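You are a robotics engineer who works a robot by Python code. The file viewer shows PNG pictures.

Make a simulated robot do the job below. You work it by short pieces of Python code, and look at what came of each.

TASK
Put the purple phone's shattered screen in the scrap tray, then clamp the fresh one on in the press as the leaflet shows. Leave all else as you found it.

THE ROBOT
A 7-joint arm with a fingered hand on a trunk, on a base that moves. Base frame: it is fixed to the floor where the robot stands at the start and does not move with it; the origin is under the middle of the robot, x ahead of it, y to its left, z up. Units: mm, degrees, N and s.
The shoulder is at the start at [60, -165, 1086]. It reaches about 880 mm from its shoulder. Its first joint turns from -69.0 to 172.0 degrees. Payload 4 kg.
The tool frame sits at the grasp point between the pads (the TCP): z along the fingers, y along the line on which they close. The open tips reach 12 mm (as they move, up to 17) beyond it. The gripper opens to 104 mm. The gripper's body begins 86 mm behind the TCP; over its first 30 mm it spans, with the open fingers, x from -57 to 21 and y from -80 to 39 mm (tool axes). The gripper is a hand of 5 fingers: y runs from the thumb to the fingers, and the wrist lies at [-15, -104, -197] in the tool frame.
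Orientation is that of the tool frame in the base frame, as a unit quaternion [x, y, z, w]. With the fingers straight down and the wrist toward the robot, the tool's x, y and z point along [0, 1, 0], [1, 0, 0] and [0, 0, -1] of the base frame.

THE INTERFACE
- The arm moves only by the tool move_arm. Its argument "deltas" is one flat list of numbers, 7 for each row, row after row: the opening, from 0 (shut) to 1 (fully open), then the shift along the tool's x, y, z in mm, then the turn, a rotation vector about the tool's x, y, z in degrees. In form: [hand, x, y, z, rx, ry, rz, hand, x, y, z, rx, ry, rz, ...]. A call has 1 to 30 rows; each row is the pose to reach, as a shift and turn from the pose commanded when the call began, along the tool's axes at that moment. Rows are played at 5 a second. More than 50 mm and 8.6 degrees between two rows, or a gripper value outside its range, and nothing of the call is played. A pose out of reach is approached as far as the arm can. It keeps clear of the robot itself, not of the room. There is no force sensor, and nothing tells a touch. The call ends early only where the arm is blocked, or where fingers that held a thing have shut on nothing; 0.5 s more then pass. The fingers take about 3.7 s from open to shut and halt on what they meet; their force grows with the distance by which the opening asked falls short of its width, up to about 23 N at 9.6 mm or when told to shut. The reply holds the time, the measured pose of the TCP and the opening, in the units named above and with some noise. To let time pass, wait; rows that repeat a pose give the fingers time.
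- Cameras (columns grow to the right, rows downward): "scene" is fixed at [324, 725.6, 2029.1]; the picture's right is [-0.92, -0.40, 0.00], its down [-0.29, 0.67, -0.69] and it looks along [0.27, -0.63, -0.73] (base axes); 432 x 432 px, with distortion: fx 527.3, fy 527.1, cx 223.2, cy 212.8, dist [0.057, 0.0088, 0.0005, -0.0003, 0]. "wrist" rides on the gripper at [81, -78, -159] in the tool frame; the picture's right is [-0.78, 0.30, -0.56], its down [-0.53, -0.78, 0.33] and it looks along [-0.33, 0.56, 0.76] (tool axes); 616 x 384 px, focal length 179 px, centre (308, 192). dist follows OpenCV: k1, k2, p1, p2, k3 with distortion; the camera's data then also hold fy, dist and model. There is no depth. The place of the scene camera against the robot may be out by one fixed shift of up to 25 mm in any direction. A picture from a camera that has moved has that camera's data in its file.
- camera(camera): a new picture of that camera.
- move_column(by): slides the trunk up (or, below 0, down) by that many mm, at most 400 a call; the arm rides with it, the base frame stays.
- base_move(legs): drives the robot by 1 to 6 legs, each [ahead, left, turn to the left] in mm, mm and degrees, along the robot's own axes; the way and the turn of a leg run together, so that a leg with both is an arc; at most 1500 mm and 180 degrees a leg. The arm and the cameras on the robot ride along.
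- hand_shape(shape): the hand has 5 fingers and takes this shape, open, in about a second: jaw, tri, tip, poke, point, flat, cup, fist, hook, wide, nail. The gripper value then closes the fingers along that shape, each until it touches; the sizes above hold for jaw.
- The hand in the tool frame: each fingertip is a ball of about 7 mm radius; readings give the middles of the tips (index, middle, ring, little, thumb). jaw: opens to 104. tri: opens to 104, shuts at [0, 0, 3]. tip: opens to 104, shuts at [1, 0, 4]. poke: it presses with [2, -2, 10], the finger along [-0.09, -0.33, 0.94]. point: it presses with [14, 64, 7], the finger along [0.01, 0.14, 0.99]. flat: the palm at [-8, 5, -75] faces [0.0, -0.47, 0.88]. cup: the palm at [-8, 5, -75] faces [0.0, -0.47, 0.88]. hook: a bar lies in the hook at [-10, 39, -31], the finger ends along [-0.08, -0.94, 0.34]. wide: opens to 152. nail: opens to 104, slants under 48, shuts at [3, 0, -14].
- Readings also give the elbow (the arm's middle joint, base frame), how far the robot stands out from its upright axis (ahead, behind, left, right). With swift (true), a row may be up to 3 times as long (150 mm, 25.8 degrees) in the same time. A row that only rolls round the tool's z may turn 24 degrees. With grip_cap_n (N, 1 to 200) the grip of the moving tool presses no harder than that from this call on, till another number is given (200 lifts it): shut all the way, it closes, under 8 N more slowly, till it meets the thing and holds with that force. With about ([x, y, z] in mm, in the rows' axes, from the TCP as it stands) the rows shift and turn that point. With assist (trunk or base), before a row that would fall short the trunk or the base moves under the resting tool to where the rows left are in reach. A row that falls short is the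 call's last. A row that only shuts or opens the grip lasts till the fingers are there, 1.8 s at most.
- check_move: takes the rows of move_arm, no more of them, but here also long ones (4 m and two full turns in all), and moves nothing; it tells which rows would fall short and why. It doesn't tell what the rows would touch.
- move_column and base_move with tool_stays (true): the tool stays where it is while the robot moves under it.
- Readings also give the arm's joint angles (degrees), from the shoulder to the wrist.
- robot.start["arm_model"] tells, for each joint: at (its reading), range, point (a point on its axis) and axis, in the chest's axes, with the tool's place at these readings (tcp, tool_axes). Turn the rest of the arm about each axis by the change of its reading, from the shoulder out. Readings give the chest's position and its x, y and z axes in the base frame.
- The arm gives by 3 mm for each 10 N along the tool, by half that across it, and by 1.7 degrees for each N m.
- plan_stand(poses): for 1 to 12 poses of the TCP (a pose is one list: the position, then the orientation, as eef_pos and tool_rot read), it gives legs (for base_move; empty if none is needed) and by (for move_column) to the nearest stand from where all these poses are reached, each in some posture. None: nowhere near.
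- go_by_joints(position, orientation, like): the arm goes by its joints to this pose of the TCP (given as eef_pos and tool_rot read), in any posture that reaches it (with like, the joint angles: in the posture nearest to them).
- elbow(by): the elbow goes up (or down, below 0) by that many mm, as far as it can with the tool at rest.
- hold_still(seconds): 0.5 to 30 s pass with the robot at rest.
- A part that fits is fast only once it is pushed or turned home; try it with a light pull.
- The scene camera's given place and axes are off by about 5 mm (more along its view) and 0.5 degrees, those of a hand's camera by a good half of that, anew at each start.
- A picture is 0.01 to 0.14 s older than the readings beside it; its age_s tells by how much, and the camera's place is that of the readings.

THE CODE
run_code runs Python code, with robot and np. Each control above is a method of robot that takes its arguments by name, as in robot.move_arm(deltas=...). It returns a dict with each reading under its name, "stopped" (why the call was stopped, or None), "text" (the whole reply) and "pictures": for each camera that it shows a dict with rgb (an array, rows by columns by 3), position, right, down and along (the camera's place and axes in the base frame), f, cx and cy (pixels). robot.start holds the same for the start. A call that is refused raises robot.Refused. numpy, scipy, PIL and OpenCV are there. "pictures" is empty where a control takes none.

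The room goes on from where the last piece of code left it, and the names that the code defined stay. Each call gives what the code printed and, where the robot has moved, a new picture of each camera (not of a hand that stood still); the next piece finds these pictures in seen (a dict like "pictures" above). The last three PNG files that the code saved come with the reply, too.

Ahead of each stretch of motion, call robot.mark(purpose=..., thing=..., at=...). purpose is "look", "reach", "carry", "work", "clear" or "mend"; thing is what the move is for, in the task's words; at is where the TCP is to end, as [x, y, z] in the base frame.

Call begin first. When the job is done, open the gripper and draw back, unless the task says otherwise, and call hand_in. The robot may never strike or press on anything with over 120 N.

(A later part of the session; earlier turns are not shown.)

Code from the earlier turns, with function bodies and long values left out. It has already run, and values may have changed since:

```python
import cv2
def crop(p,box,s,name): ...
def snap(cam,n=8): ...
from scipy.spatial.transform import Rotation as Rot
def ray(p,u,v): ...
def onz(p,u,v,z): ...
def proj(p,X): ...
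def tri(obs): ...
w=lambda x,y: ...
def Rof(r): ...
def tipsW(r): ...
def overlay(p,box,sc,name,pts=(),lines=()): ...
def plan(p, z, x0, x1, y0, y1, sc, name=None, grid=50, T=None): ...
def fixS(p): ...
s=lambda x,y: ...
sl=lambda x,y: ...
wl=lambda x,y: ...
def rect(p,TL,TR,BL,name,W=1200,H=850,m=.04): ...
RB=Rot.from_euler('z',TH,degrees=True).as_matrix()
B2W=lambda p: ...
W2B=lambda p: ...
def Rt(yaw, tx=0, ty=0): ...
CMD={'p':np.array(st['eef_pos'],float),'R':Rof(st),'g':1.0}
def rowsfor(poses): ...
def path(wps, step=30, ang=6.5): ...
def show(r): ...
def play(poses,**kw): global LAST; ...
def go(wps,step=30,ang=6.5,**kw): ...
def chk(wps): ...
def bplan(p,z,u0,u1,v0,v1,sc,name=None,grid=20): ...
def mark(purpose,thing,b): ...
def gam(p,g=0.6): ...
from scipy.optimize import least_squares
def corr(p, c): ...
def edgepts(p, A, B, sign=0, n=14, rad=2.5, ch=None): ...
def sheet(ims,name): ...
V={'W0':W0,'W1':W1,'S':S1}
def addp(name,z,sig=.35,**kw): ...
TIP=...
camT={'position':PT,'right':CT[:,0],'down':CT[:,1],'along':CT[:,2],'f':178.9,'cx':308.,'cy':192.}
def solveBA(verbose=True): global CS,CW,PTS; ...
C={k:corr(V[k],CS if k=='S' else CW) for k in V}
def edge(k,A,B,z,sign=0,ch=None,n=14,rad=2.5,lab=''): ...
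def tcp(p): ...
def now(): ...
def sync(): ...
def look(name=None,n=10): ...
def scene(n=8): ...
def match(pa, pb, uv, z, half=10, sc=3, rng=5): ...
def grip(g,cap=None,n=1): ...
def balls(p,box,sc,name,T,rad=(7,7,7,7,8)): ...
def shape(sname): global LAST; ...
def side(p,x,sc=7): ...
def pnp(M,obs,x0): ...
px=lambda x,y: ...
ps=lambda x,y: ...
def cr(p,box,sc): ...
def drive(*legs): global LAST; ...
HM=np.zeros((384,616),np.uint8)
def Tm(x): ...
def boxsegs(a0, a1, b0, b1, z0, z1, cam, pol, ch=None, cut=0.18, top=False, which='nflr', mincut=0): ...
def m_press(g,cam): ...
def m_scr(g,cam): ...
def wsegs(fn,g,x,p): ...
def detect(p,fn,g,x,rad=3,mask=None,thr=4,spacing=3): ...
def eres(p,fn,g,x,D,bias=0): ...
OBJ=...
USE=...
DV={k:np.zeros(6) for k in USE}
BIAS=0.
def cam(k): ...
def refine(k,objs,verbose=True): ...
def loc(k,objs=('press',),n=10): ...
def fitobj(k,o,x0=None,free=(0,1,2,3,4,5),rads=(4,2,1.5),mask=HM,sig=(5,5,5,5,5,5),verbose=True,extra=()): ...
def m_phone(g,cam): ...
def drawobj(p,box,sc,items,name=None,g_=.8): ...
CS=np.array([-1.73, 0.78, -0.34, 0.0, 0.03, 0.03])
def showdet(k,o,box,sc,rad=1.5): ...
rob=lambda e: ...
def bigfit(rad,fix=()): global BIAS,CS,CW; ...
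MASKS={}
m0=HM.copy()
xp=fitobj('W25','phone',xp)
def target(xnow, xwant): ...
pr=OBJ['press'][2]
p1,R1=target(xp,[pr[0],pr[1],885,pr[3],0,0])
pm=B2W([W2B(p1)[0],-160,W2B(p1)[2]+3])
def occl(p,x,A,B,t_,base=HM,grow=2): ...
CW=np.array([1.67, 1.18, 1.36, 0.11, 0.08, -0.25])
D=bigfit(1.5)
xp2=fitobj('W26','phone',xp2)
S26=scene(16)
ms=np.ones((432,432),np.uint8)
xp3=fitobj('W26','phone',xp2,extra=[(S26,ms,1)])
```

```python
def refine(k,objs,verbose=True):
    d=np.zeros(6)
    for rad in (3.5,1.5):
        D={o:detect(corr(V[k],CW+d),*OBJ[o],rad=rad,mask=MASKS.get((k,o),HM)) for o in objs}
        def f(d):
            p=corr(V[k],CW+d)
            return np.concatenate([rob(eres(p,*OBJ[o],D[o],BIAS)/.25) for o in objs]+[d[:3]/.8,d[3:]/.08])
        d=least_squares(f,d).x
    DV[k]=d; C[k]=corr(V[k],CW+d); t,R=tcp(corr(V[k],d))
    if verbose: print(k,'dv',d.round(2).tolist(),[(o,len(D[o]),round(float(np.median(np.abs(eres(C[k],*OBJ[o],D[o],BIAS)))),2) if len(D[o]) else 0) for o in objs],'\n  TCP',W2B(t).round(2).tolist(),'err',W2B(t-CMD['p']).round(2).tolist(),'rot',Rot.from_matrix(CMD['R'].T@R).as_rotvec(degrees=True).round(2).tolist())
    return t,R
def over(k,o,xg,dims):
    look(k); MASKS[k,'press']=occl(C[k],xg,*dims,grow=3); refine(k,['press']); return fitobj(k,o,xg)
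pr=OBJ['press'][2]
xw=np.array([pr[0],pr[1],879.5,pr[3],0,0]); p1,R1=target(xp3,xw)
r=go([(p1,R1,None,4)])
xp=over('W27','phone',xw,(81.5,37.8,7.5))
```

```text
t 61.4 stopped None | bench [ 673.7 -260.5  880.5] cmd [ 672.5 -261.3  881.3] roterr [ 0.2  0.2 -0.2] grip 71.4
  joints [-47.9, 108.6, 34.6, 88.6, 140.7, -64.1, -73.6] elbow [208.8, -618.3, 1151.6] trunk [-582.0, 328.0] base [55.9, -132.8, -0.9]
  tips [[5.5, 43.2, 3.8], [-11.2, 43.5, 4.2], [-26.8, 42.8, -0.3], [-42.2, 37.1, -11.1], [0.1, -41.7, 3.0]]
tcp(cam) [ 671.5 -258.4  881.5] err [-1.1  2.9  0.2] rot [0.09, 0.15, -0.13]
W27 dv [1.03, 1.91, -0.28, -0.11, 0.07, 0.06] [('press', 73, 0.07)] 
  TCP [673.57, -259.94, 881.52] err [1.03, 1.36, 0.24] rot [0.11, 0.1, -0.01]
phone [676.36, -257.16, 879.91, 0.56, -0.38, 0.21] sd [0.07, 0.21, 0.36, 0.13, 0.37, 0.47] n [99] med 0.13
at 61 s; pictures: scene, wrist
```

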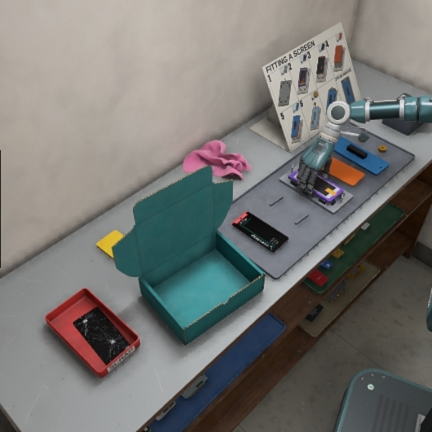

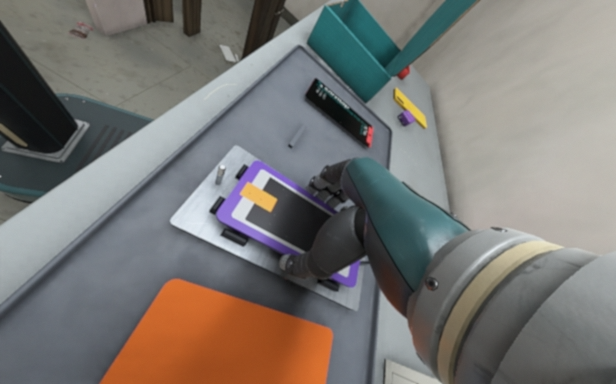

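```python
xw=np.array([pr[0],pr[1]+0.35,872.3,pr[3],0,0]); p1,R1=target(np.r_[xp[:4],0,0],xw)
r=go([(p1+[0,0,6],R1,None,4),(p1,R1,None,3)])
xp=over('W28','phone',xw,(81.5,37.8,7.5))
drawobj(C['W28'],(160,110,410,340),5,[('phone',xp,(0,255,0))],'a.png');
```

```text
t 62.3 stopped None | bench [ 672.9 -261.1  875.9] cmd [ 672.1 -262.2  873.7] roterr [ 0.2  0.  -0.2] grip 71.4
  joints [-48.5, 108.4, 34.5, 88.6, 140.8, -63.5, -74.2] elbow [210.1, -620.1, 1153.7] trunk [-582.0, 328.0] base [55.9, -132.8, -0.9]
  tips [[5.5, 43.2, 3.8], [-11.2, 43.5, 4.2], [-26.8, 42.8, -0.3], [-42.3, 37.5, -10.8], [0.1, -41.7, 3.0]]
tcp(cam) [ 672.5 -261.3  876.4] err [0.4 0.9 2.7] rot [0.07, 0.03, -0.26]
W28 dv [0.64, -0.0, 0.51, -0.02, 0.05, 0.1] [('press', 73, 0.08)] 
  TCP [673.23, -260.85, 876.32] err [1.15, 1.37, 2.64] rot [0.02, 0.05, -0.16]
phone [676.04, -258.35, 875.25, 0.48, -0.39, 0.23] sd [0.06, 0.2, 0.34, 0.12, 0.36, 0.47] n [99] med 0.11
at 62 s; pictures: scene, wrist, a.png
```

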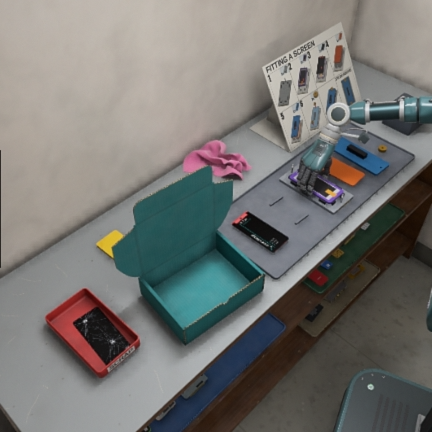

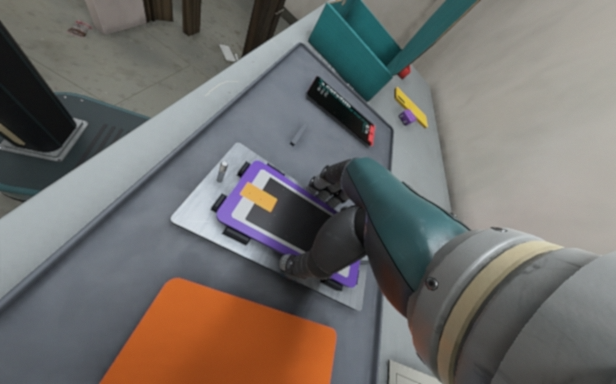

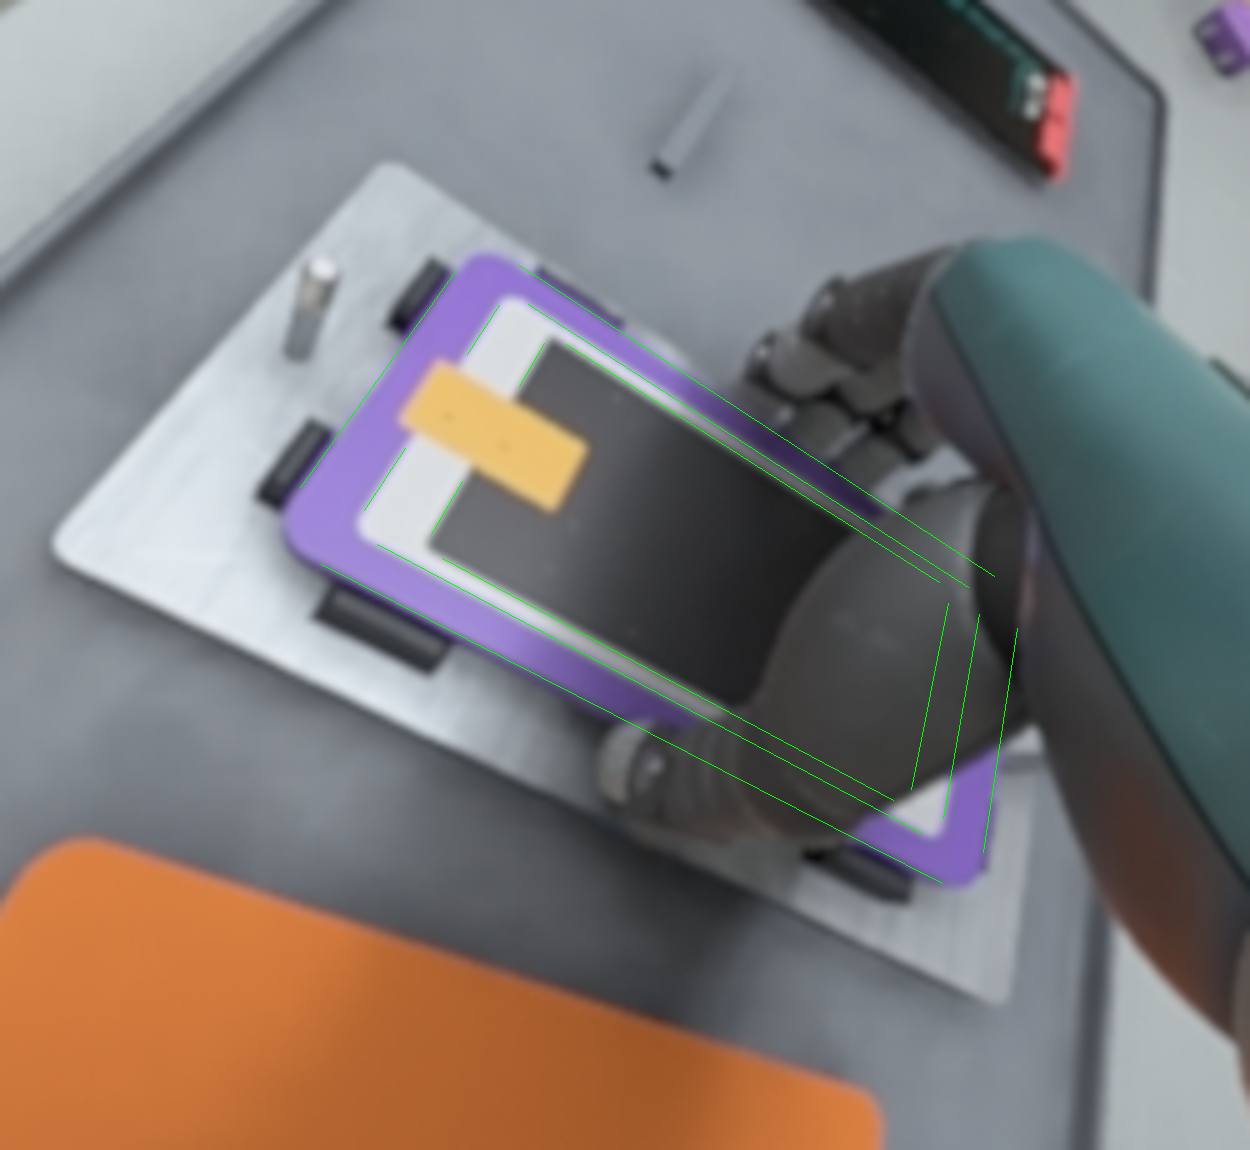

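```python
r=go([(CMD['p']+[0,0,-2.2],None,None,3)])
xp=over('W29','phone',xp-[0,0,1,0,0,0],(81.5,37.8,7.5))
```

```text
t 62.7 stopped None | bench [ 671.7 -260.   876. ] cmd [ 672.1 -262.2  871.5] roterr [-0.3 -0.1 -0.4] grip 71.6
  joints [-48.8, 108.3, 34.7, 88.5, 141.0, -63.3, -74.6] elbow [211.3, -619.2, 1151.2] trunk [-582.0, 328.0] base [55.9, -132.8, -0.9]
  tips [[5.5, 43.2, 3.8], [-10.7, 43.7, 2.6], [-26.8, 42.8, -0.3], [-42.3, 37.5, -10.8], [0.1, -41.7, 3.0]]
tcp(cam) [ 672.7 -260.8  875.7] err [0.7 1.5 4.2] rot [-0.16, -0.06, -0.17]
W29 dv [0.55, 0.18, 0.06, 0.01, 0.02, 0.05] [('press', 72, 0.09)] 
  TCP [673.32, -260.66, 875.86] err [1.23, 1.56, 4.38] rot [-0.19, -0.05, -0.12]
phone [676.11, -258.35, 874.91, 0.47, -0.52, 0.32] sd [0.06, 0.21, 0.35, 0.13, 0.37, 0.47] n [99] med 0.12
at 63 s; pictures: scene, wrist
```

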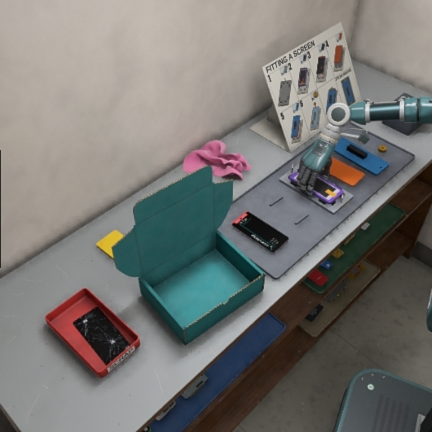

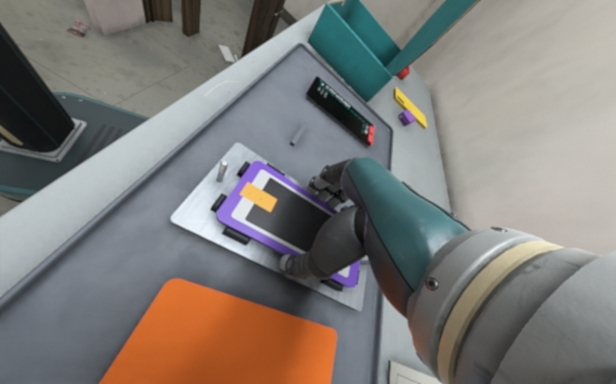

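```python
mark('clear','purple phone',W2B(CMD['p'])+[0,0,4])
p1=CMD['p']+[0,0,3.5]
r=play([(p1,CMD['R'],0.69),(p1,CMD['R'],0.73),(p1,CMD['R'],0.79)])
xp=over('W30','phone',np.array([pr[0],pr[1],869,pr[3],0,0]),(81.5,37.8,7.5))
drawobj(C['W30'],(160,110,410,340),5,[('phone',xp,(0,255,0))],'a.png');
```

```text
t 64.2 stopped None | bench [ 673.3 -261.6  875.2] cmd [ 672.1 -262.2  875. ] roterr [ 0.1  0.1 -0.3] grip 81.6
  joints [-48.5, 108.2, 34.5, 88.6, 140.7, -63.6, -74.3] elbow [208.8, -617.5, 1152.1] trunk [-582.0, 328.0] base [55.9, -132.8, -0.9]
  tips [[5.6, 46.1, 4.7], [-11.8, 49.1, 3.8], [-27.2, 48.0, -0.2], [-42.1, 41.9, -11.8], [-0.5, -47.2, 2.8]]
tcp(cam) [ 672.1 -262.   875.2] err [0.  0.2 0.2] rot [-0.04, 0.11, -0.13]
W30 dv [0.63, 0.29, -0.77, -0.02, 0.04, 0.03] [('press', 82, 0.1)] 
  TCP [672.66, -262.47, 876.04] err [0.57, -0.25, 1.06] rot [-0.06, 0.1, -0.08]
phone [676.29, -258.74, 868.64, 0.32, -0.35, -0.04] sd [0.07, 0.24, 0.39, 0.14, 0.39, 0.5] n [96] med 0.1
at 64 s; pictures: scene, wrist, a.png
```

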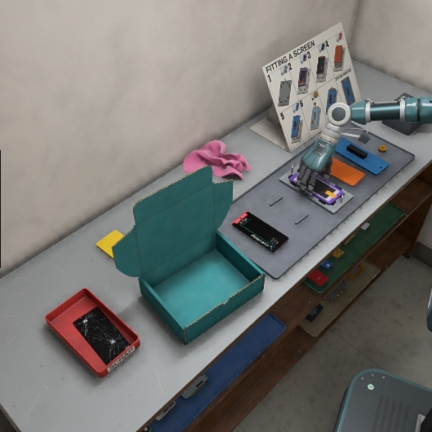

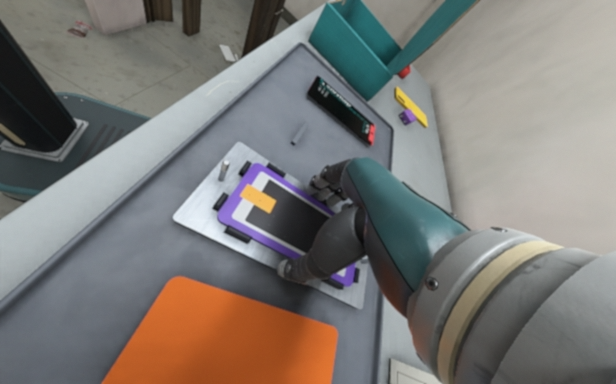

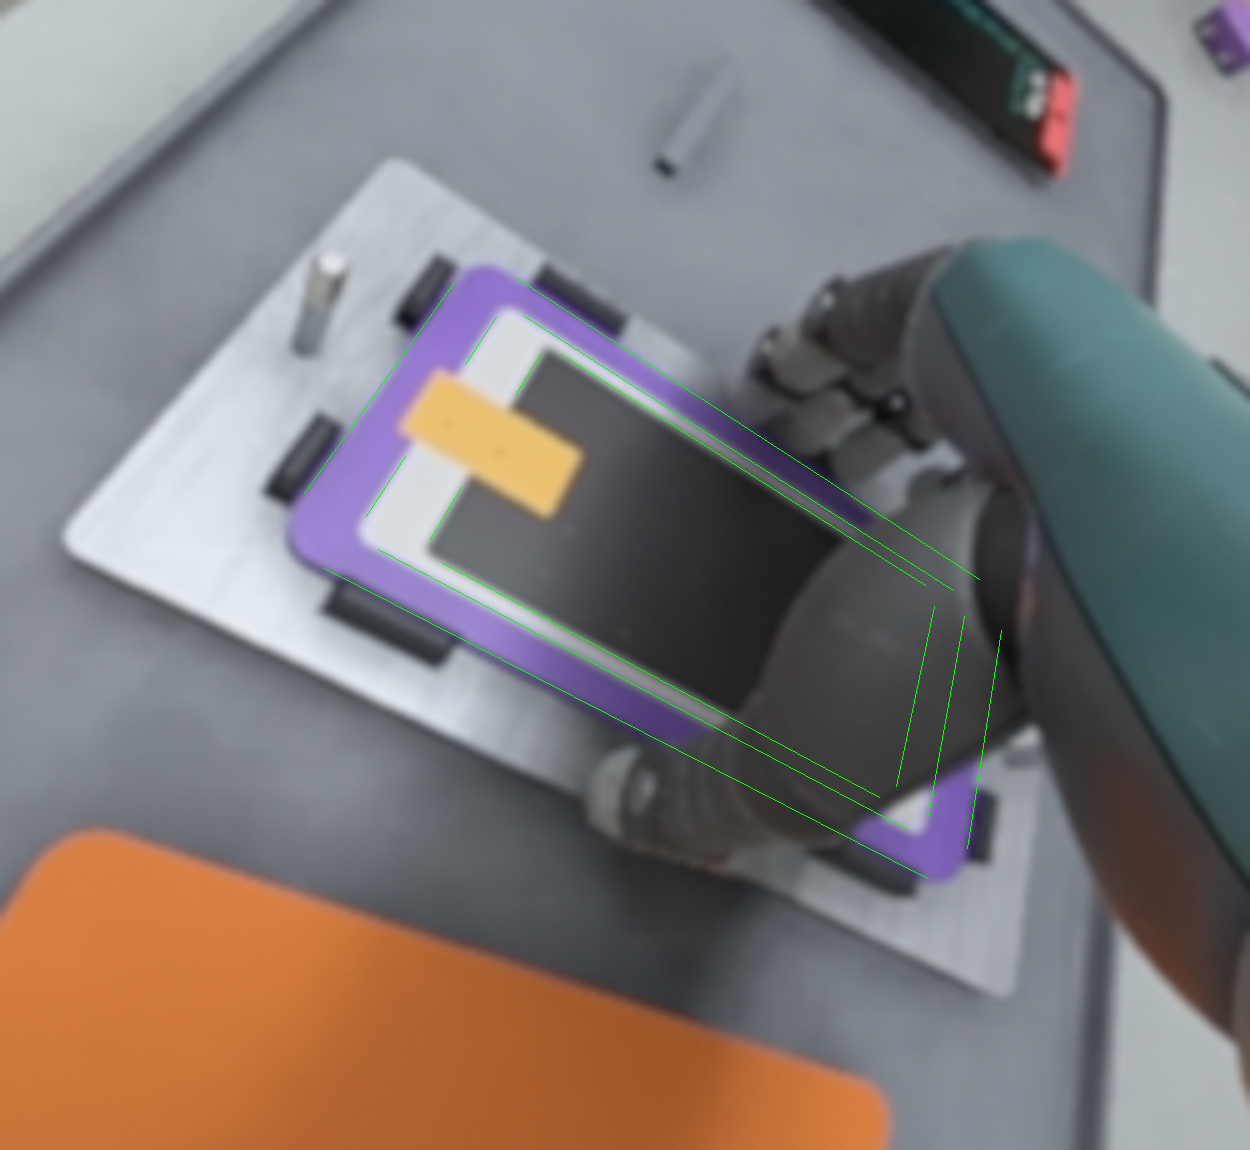

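```python
OBJ['phone'][2]=np.r_[xp[:4],0,0]; USE.pop('W17'); USE['W21']=['press','fresh']; USE['W22']=['press','fresh']; USE['S']=['press','fresh']
fs=OBJ['fresh'][2]; print(fs)
CMD['p']=CMD['p']+B2W([0.6,0.3,0])
Rg=Rt(90+fs[3],1,5); tg=np.array([fs[0]-2.2,fs[1]-0.3,866.0])
mark('reach','fresh screen',tg)
r=go([(B2W([673,-261,893]),None,0.8,12),(B2W([674,-230,900]),None,0.82,30),(B2W(tg+[0,-20,26]),Rg,0.82,40),(B2W(tg+[0,0,17]),Rg,0.82,12),(B2W(tg),Rg,0.80,6)])
loc('W31',['fresh'])
bplan(gam(C['W31'],.8),861.5,560,800,-160,120,4,'a.png',20);
```

```text
[676.2   3.9 861.8   2.5   0.    0. ]
t 67.6 stopped None | bench [673.9   5.9 867. ] cmd [674.    3.6 866. ] roterr [ 0.1 -0.1 -0.2] grip 84.5
  joints [-66.5, 142.1, 48.5, 84.8, 147.8, -44.5, -55.8] elbow [369.0, -499.0, 1185.2] trunk [-582.0, 328.0] base [55.9, -132.8, -0.9]
  tips [[5.0, 48.0, 3.6], [-11.3, 48.2, 3.7], [-27.3, 48.2, -0.8], [-43.5, 49.9, -15.5], [-0.3, -49.4, 3.6]]
tcp(cam) [673.1   4.1 867. ] err [-0.9  0.5  1. ] rot [-0.02, -0.03, -0.25]
W31 dv [0.97, -1.16, 1.0, 0.0, 0.05, 0.09] [('fresh', 39, 0.08)] 
  TCP [673.54, 5.98, 867.15] err [-0.47, 2.35, 1.15] rot [-0.08, -0.02, -0.16]
at 68 s; pictures: scene, wrist, a.png
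```

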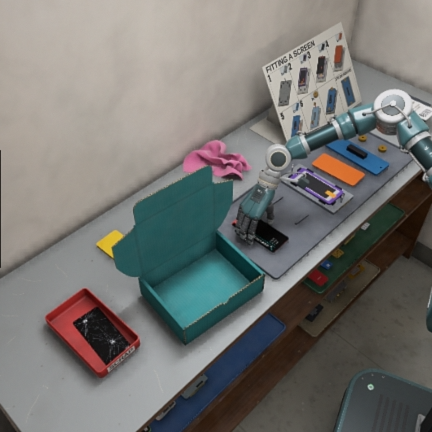

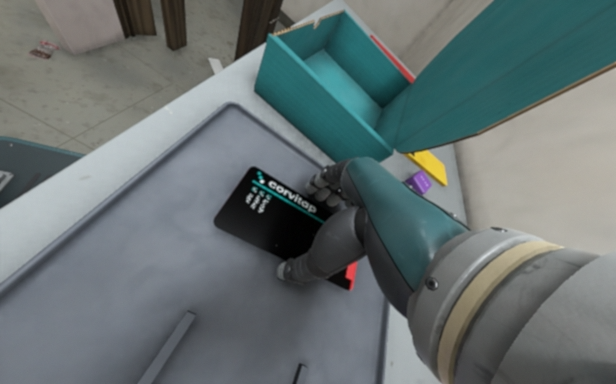

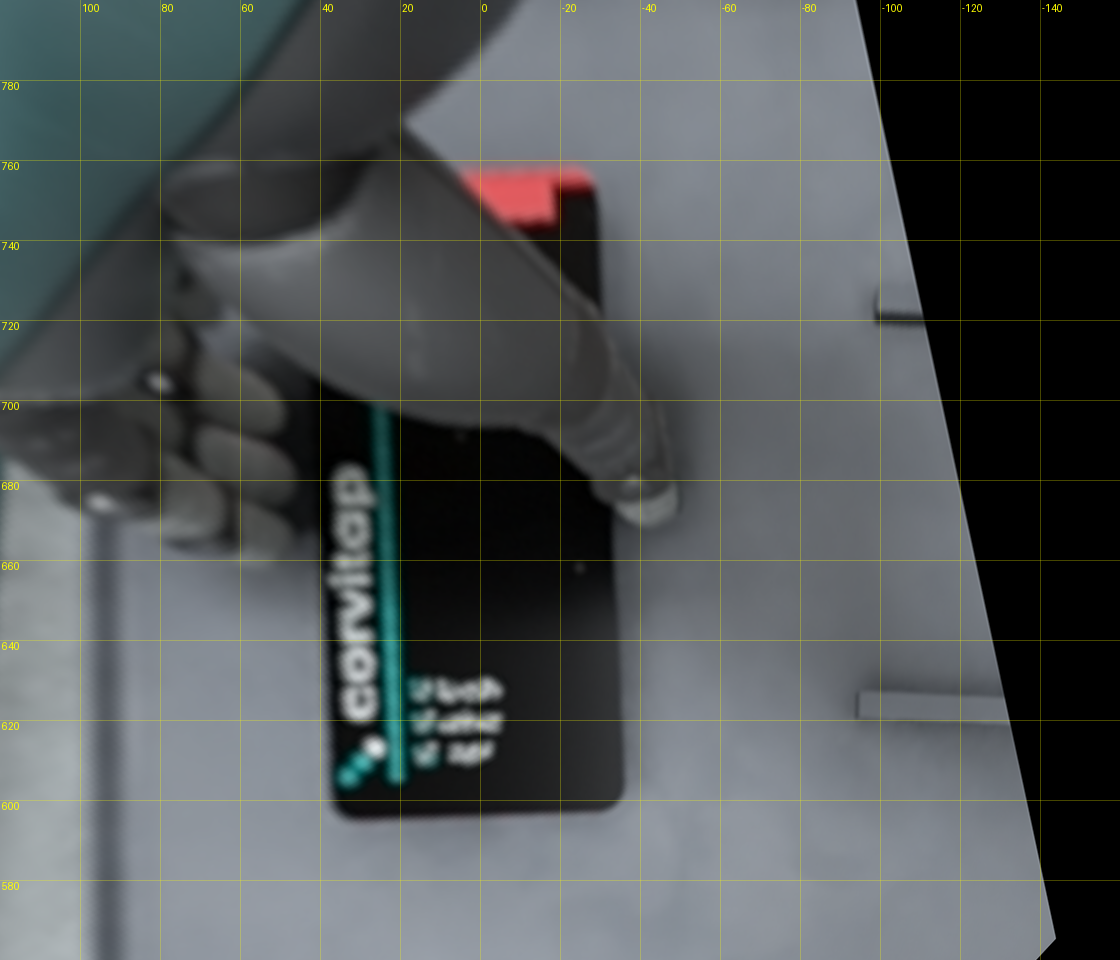

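```python
def m_scr(g,cam):
    A,B,t_=g; o=boxsegs(-A,A,-B,B,-t_,0,cam,1,mincut=9,which='nlr')
    red=(1,-.7,-.3)
    o+=[([A,-B+6,0],[A,B-6,0],[1,0,0],-1,red),([TAB[0],-TAB[1]+2,0],[TAB[0],TAB[1]-2,0],[-1,0,0],-1,None),([TAB[0]+2,-TAB[1],0],[A-6,-TAB[1],0],[0,-1,0],-1,None)]
    o+=[([-66,TAB[2]-1.8,0],[40,TAB[2]-1.8,0],[0,-1,0],-1,None),([-66,TAB[2]+1.8,0],[40,TAB[2]+1.8,0],[0,1,0],-1,None)]
    return o
def m_scr2(g,cam):
    global TAB
    TAB=g[3:]; return m_scr(g[:3],cam)
OBJ['fresh'][0]=m_scr2; OBJ['fresh'][1]=np.r_[OBJ['fresh'][1][:3],67,25.5,20.2]
USE['W31']=['fresh']; USE['W23']=['press','fresh']
for k in ('W0',): USE[k]=['press']
D=bigfit(1.5);D=bigfit(1.2)
fs=OBJ['fresh'][2]
r=play([(CMD['p']+B2W([0,-1.5,0]),CMD['R'],0.75)]+[(CMD['p']+B2W([0,-1.5,0]),CMD['R'],0.56)],grip_cap_n=8)
look('W32'); xs=fitobj('W32','fresh',rads=(4,3,1.5))
mark('carry','fresh screen',[673,-260,877])
r=go([(CMD['p']+[0,0,7],None,None,2.5)])
look('W33'); xs=fitobj('W33','fresh',xs+[0,0,6,0,0,0])
sheet([drawobj(C[k],(200,150,375,310),4,[('fresh',xs,(0,255,0))]*(k=='W33')) for k in ('W32','W33')],'a.png')
```

```text
n 1690 cost 318 CW [1.36, 0.8, 0.88, 0.05, 0.14, -0.27] CS [-0.28, 1.79, -4.43, -0.0, -0.06, -0.28] bias -0.3
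  fresh [81.2, 37.46, 1.51, 69.25, 25.73, 19.65] [676.46, 3.47, 861.19, 2.47, 0.0, 0.0]
  press [108.17, 52.08, 38.0, 5.78, 44.36, 67.99, 81.66, 14.11, 29.89, 9.37] [675.42, -258.9, 862.38, 0.36, 0.0, 0.0]
n 1720 cost 322 CW [1.31, 0.75, 0.77, 0.04, 0.15, -0.26] CS [3.14, 2.82, -4.31, 0.04, -0.17, -0.27] bias -0.31
  fresh [81.12, 37.44, 1.61, 69.19, 25.67, 19.59] [676.37, 3.31, 861.35, 2.42, 0.0, 0.0]
  press [108.18, 52.06, 37.98, 5.8, 44.36, 68.01, 81.67, 14.1, 29.88, 9.39] [675.35, -258.99, 862.44, 0.33, 0.0, 0.0]
t 68.9 stopped None | bench [673.5   4.9 866.5] cmd [674.    2.1 866. ] roterr [-0.1 -0.  -0.5] grip 74.1
  joints [-66.5, 141.9, 48.6, 84.9, 147.8, -44.5, -56.0] elbow [370.2, -499.0, 1183.8] trunk [-582.0, 328.0] base [55.9, -132.7, -0.9]
  tips [[5.6, 43.8, 4.2], [-11.3, 45.8, 3.8], [-26.8, 44.4, 0.6], [-42.8, 40.7, -11.6], [0.3, -41.7, 3.7]]
tcp(cam) [674.2   4.8 866.4] err [0.2 2.7 0.4] rot [-0.06, -0.12, -0.14]
fresh [676.51, 8.25, 860.18, 1.22, -0.4, -0.14] sd [0.15, 0.23, 0.48, 0.2, 0.72, 0.85] n [76] med 0.14
t 70.0 stopped None | bench [672.6   1.9 871.1] cmd [674.    2.1 873. ] roterr [ 0.3  0.2 -0.1] grip 63.7
  joints [-65.7, 142.0, 48.4, 85.0, 147.7, -45.3, -55.2] elbow [369.7, -502.9, 1189.1] trunk [-582.0, 328.0] base [55.9, -132.8, -0.9]
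  tips [[6.9, 39.4, 5.0], [-11.3, 40.2, 2.6], [-26.9, 42.4, 0.1], [-42.9, 36.6, -12.5], [0.9, -36.4, 3.2]]
tcp(cam) [673.3   2.6 872.4] err [-0.7  0.5 -0.6] rot [0.3, 0.22, -0.25]
fresh [675.44, 10.03, 863.13, 1.66, -1.08, 3.74] sd [0.38, 1.41, 1.54, 0.45, 1.55, 2.84] n [33] med 0.07
at 70 s; pictures: scene, wrist, a.png
```

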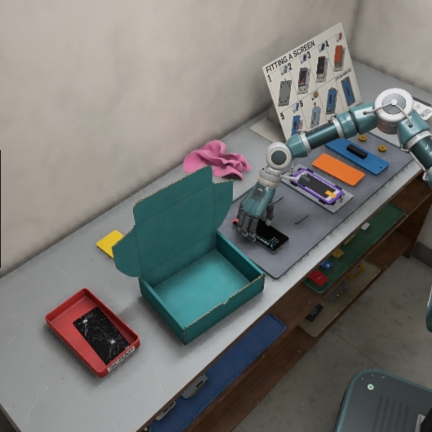

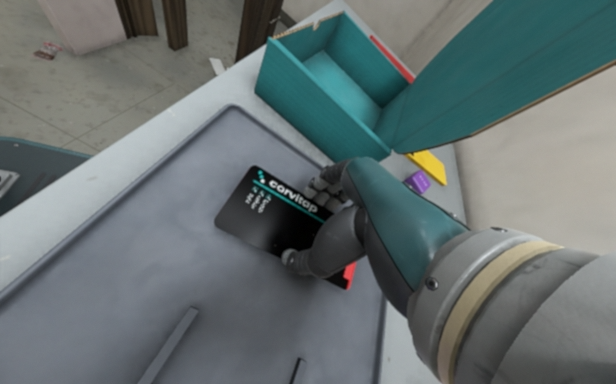

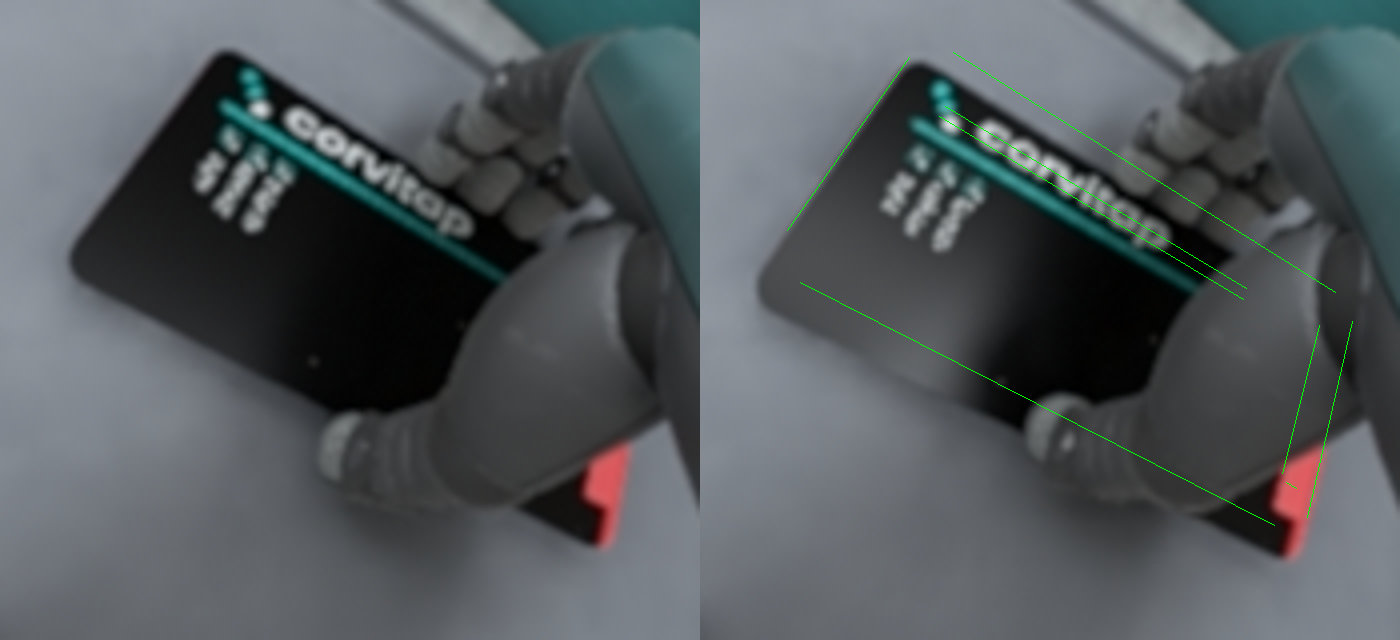

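```python
xs=fitobj('W33','fresh',[676,2.5,862,1.5,0,2])
Rg=Rt(90+xs[3],-1.0,2)
tg=np.array([xs[0]-1.0,xs[1]-1.5,866.2])
mark('mend','fresh screen',tg)
r=play([(CMD['p']+[0,0,-1],CMD['R'],0.7),(CMD['p']+[0,0,-1],CMD['R'],0.81)])
look('W34'); xs=fitobj('W34','fresh',np.r_[xs[:2],861.35,xs[3],0,0]); xs=fitobj('W34','fresh',np.r_[xs[:2],861.35,xs[3],0,0],free=(0,1,2,3))
drawobj(C['W34'],(200,150,375,310),6,[('fresh',xs,(0,255,0))],'a.png');
```

```text
fresh [676.0, 1.43, 864.35, 2.47, 0.47, 4.38] sd [0.13, 0.18, 0.43, 0.19, 0.63, 0.96] n [80] med 0.19
t 71.5 stopped None | bench [672.4   1.6 870.6] cmd [674.    2.1 872. ] roterr [ 0.3  0.2 -0.1] grip 87.1
  joints [-65.7, 141.9, 48.4, 85.1, 147.6, -45.2, -55.3] elbow [369.7, -502.9, 1189.1] trunk [-582.0, 328.0] base [55.9, -132.8, -0.9]
  tips [[5.9, 48.6, 3.7], [-10.7, 48.8, 3.5], [-26.8, 49.0, 0.0], [-42.7, 50.1, -15.0], [-0.2, -50.7, 4.0]]
tcp(cam) [673.1   2.3 872. ] err [-0.9  0.2 -0. ] rot [0.25, 0.19, -0.25]
fresh [674.33, 6.03, 861.6, 3.3, -1.33, 2.62] sd [0.19, 0.94, 1.07, 0.5, 1.03, 2.96] n [36] med 0.04
fresh [674.42, 6.37, 861.74, 3.96, 0.0, 0.0] sd [0.09, 0.24, 0.33, 0.2] n [35] med 0.09
at 72 s; pictures: scene, wrist, a.png
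```

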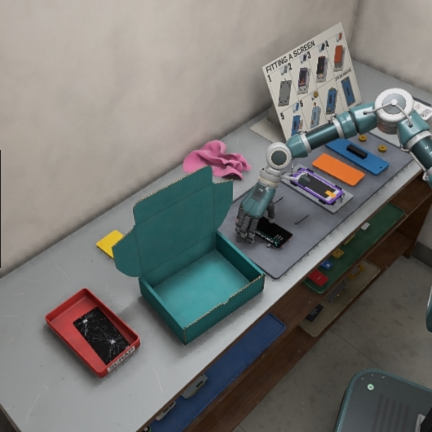

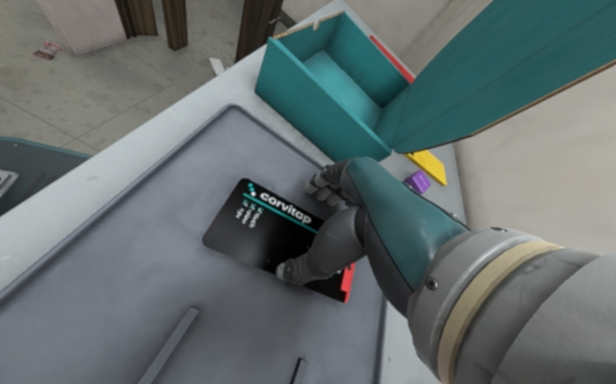

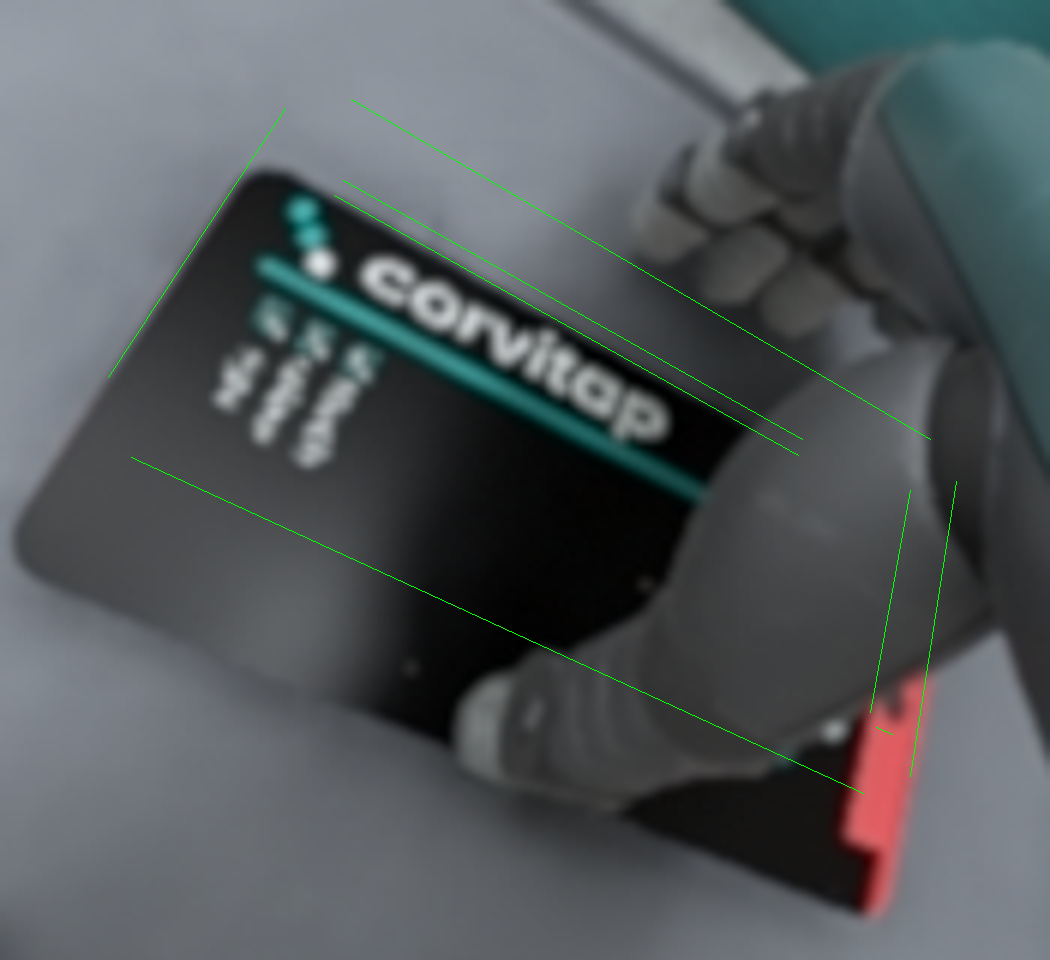

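```python
xs=fitobj('W34','fresh',[676,-12,863,2.5,0,4],rads=(5,4,2,1.5))
Rg=Rt(90+xs[3],-1.2,2)
tg=np.array([xs[0]-0.5,xs[1]-1.5,879.5])
mark('mend','fresh screen',tg-[0,0,13])
r=go([(CMD['p']+[0,0,6],None,0.82,3),(B2W(tg),Rg,0.82,8)])
look('W35'); xs=fitobj('W35','fresh',np.r_[xs[:2],861.35,xs[3],0,0]); xs=fitobj('W35','fresh',np.r_[xs[:2],861.35,xs[3],0,0],free=(0,1,2,3))
drawobj(C['W35'],(190,150,375,310),6,[('fresh',xs,(0,255,0))],'a.png');
```

```text
fresh [675.78, -13.98, 861.92, 4.13, 0.0, 2.08] sd [0.09, 0.1, 0.29, 0.1, 0.37, 0.59] n [103] med 0.13
t 73.1 stopped None | bench [674.  -14.9 879. ] cmd [675.3 -15.5 879.5] roterr [-0.   0.   0.2] grip 85.5
  joints [-63.7, 137.5, 47.7, 89.0, 147.1, -43.0, -59.0] elbow [349.1, -520.5, 1192.2] trunk [-582.0, 328.0] base [55.9, -132.8, -0.9]
  tips [[6.2, 50.1, 4.4], [-10.7, 48.8, 3.5], [-26.8, 49.0, 0.0], [-42.7, 50.1, -15.0], [-0.2, -50.7, 4.0]]
tcp(cam) [672.4 -14.5 880.4] err [-2.9  1.   0.9] rot [0.01, -0.05, 0.18]
fresh [674.68, -12.9, 860.97, 4.04, -0.76, 0.11] sd [0.09, 0.22, 0.49, 0.2, 0.62, 0.74] n [86] med 0.19
fresh [674.74, -13.02, 861.3, 4.28, 0.0, 0.0] sd [0.08, 0.14, 0.28, 0.1] n [86] med 0.28
at 73 s; pictures: scene, wrist, a.png
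```

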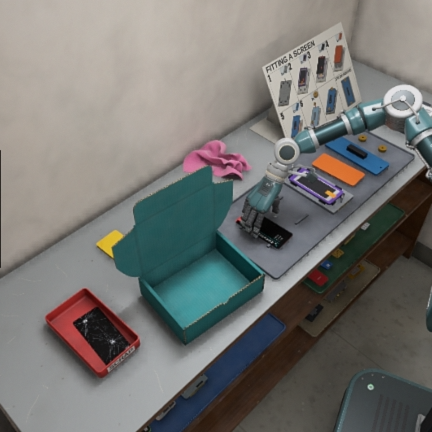

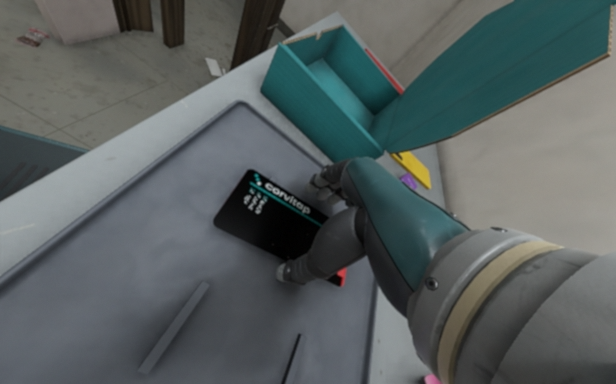

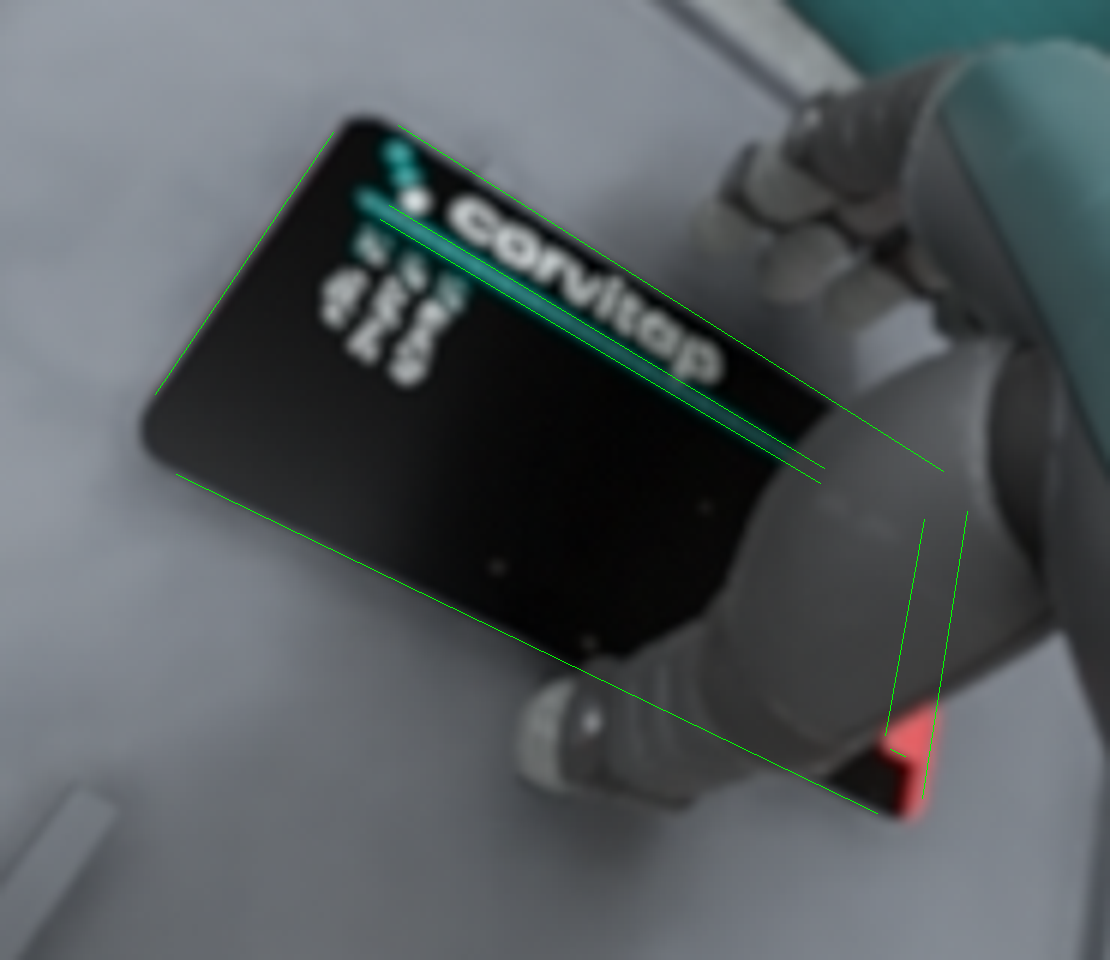

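```python
tg[2]=865.6
r=go([(B2W(tg),Rg,0.79,4.5)])
look('W36'); xs=fitobj('W36','fresh',xs,free=(0,1,2,3))
r=grip(0.56,12)
look('W37'); xs=fitobj('W37','fresh',xs)
def intool(k,x):
    t,R=tcp(corr(V[k],DV.get(k,np.zeros(6)))); t1,R1=Tm(x)
    Rr=R.T@RB@R1@np.diag([-1,1,-1.]); print('in tool',R.T@(B2W(t1)-t),Rot.from_matrix(Rr).as_rotvec(degrees=True))
intool('W37',xs)
sheet([drawobj(C[k],(200,150,375,310),4,[('fresh',xs,(0,255,0))]*(k=='W37'),g_=.6) for k in ('W32','W37')],'a.png')
```

```text
t 74.2 stopped None | bench [674.8 -13.9 865.3] cmd [675.3 -15.5 865.6] roterr [0.  0.  0.1] grip 83.4
  joints [-65.6, 137.7, 47.9, 88.4, 146.9, -42.0, -59.8] elbow [350.1, -521.6, 1181.4] trunk [-582.0, 328.0] base [55.9, -132.8, -0.9]
  tips [[6.1, 48.5, 4.1], [-10.4, 48.1, 4.2], [-27.1, 49.4, 0.0], [-43.0, 49.6, -14.3], [0.4, -48.7, 2.9]]
tcp(cam) [674.1 -13.8 866.9] err [-1.2  1.7  1.3] rot [-0.1, -0.01, 0.17]
fresh [675.16, -13.38, 862.01, 4.18, 0.0, 0.0] sd [0.07, 0.11, 0.19, 0.08] n [83] med 0.2
t 75.3 stopped None | bench [674.9 -14.1 865.6] cmd [675.3 -15.5 865.6] roterr [ 0.1 -0.1  0.2] grip 70.1
  joints [-65.5, 137.8, 47.8, 88.4, 146.8, -42.0, -59.7] elbow [350.1, -521.6, 1181.4] trunk [-582.0, 328.0] base [55.9, -132.8, -0.9]
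  tips [[6.3, 42.1, 4.0], [-11.5, 41.7, 4.5], [-27.2, 41.2, -0.2], [-42.3, 39.6, -11.8], [-0.1, -42.2, 2.6]]
tcp(cam) [674.1 -14.  867.2] err [-1.1  1.5  1.6] rot [-0.01, -0.04, 0.19]
fresh [674.94, -12.33, 861.68, 2.71, -0.57, 0.16] sd [0.1, 0.24, 0.46, 0.2, 0.59, 0.7] n [80] med 0.13
in tool [-1.1  1.5  5.5] [ 1.  -2.6  1.2]
at 75 s; pictures: scene, wrist, a.png
```

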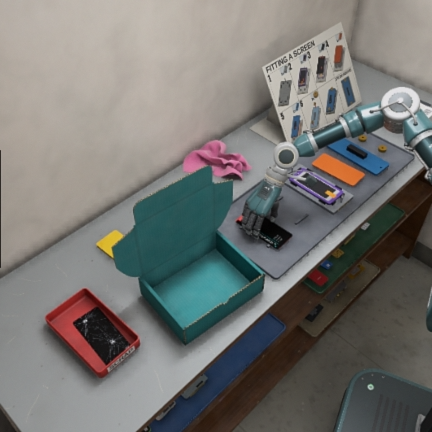

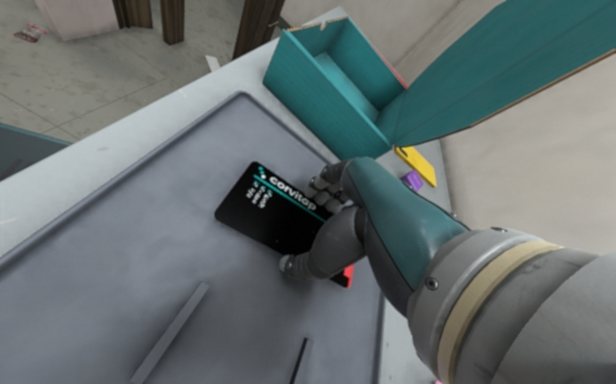

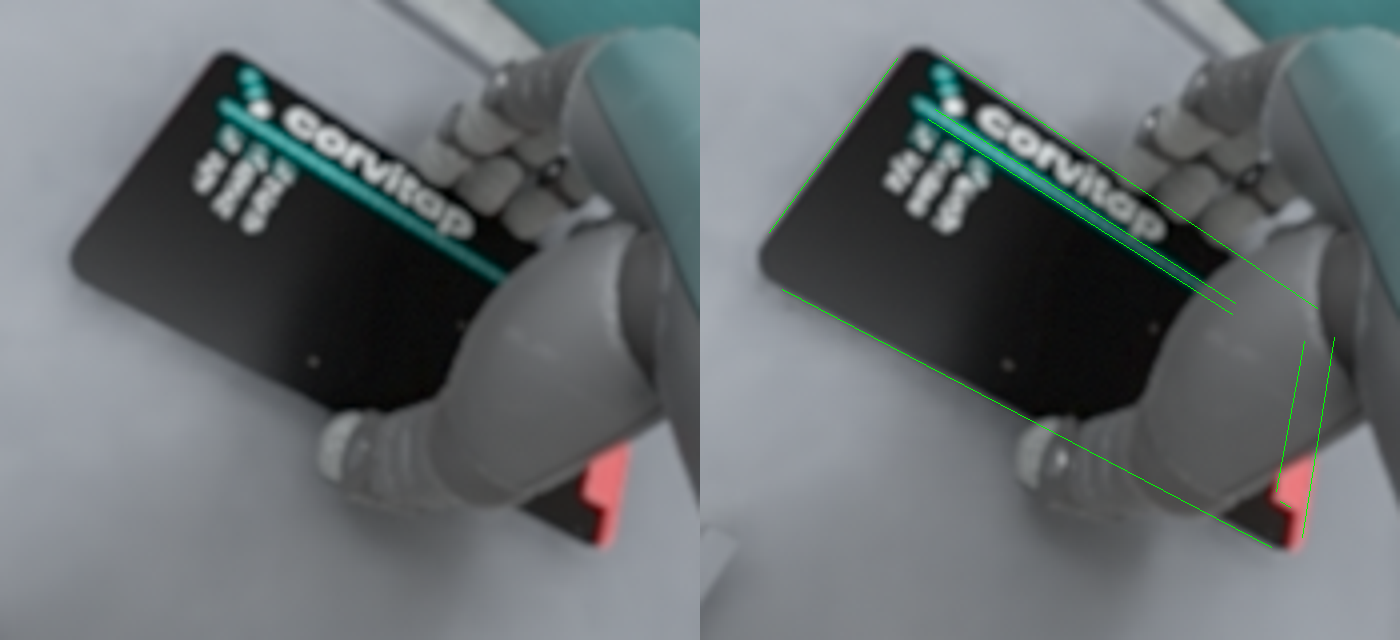

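```python
mark('carry','fresh screen',[674,-260,877])
r=go([(CMD['p']+[0,0,5],None,None,1.7)])
look('W38'); xs=fitobj('W38','fresh',xs+[0,0,4,0,0,0]); intool('W38',xs)
sheet([drawobj(C[k],(200,150,375,310),4,[('fresh',xs,(0,255,0))]*(k=='W38'),g_=.6) for k in ('W37','W38')],'a.png')
```

```text
t 76.3 stopped None | bench [675.6 -13.4 869.8] cmd [675.3 -15.5 870.6] roterr [-0.   0.   0.3] grip 69.1
  joints [-65.1, 137.6, 47.9, 88.6, 146.8, -42.3, -59.5] elbow [350.9, -520.0, 1185.1] trunk [-582.0, 328.0] base [55.9, -132.8, -0.9]
  tips [[6.3, 42.1, 4.0], [-11.5, 41.7, 4.5], [-27.2, 41.2, -0.2], [-42.3, 39.6, -11.8], [-0.1, -42.2, 2.6]]
tcp(cam) [673.6 -15.  869.9] err [-1.7  0.5 -0.7] rot [0.01, -0.06, 0.17]
fresh [674.42, -13.47, 864.54, 2.87, 1.48, -0.11] sd [0.08, 0.25, 0.47, 0.19, 0.54, 0.68] n [80] med 0.15
in tool [-1.1  1.3  5.3] [ 1.3 -0.5  1.1]
at 76 s; pictures: scene, wrist, a.png
```

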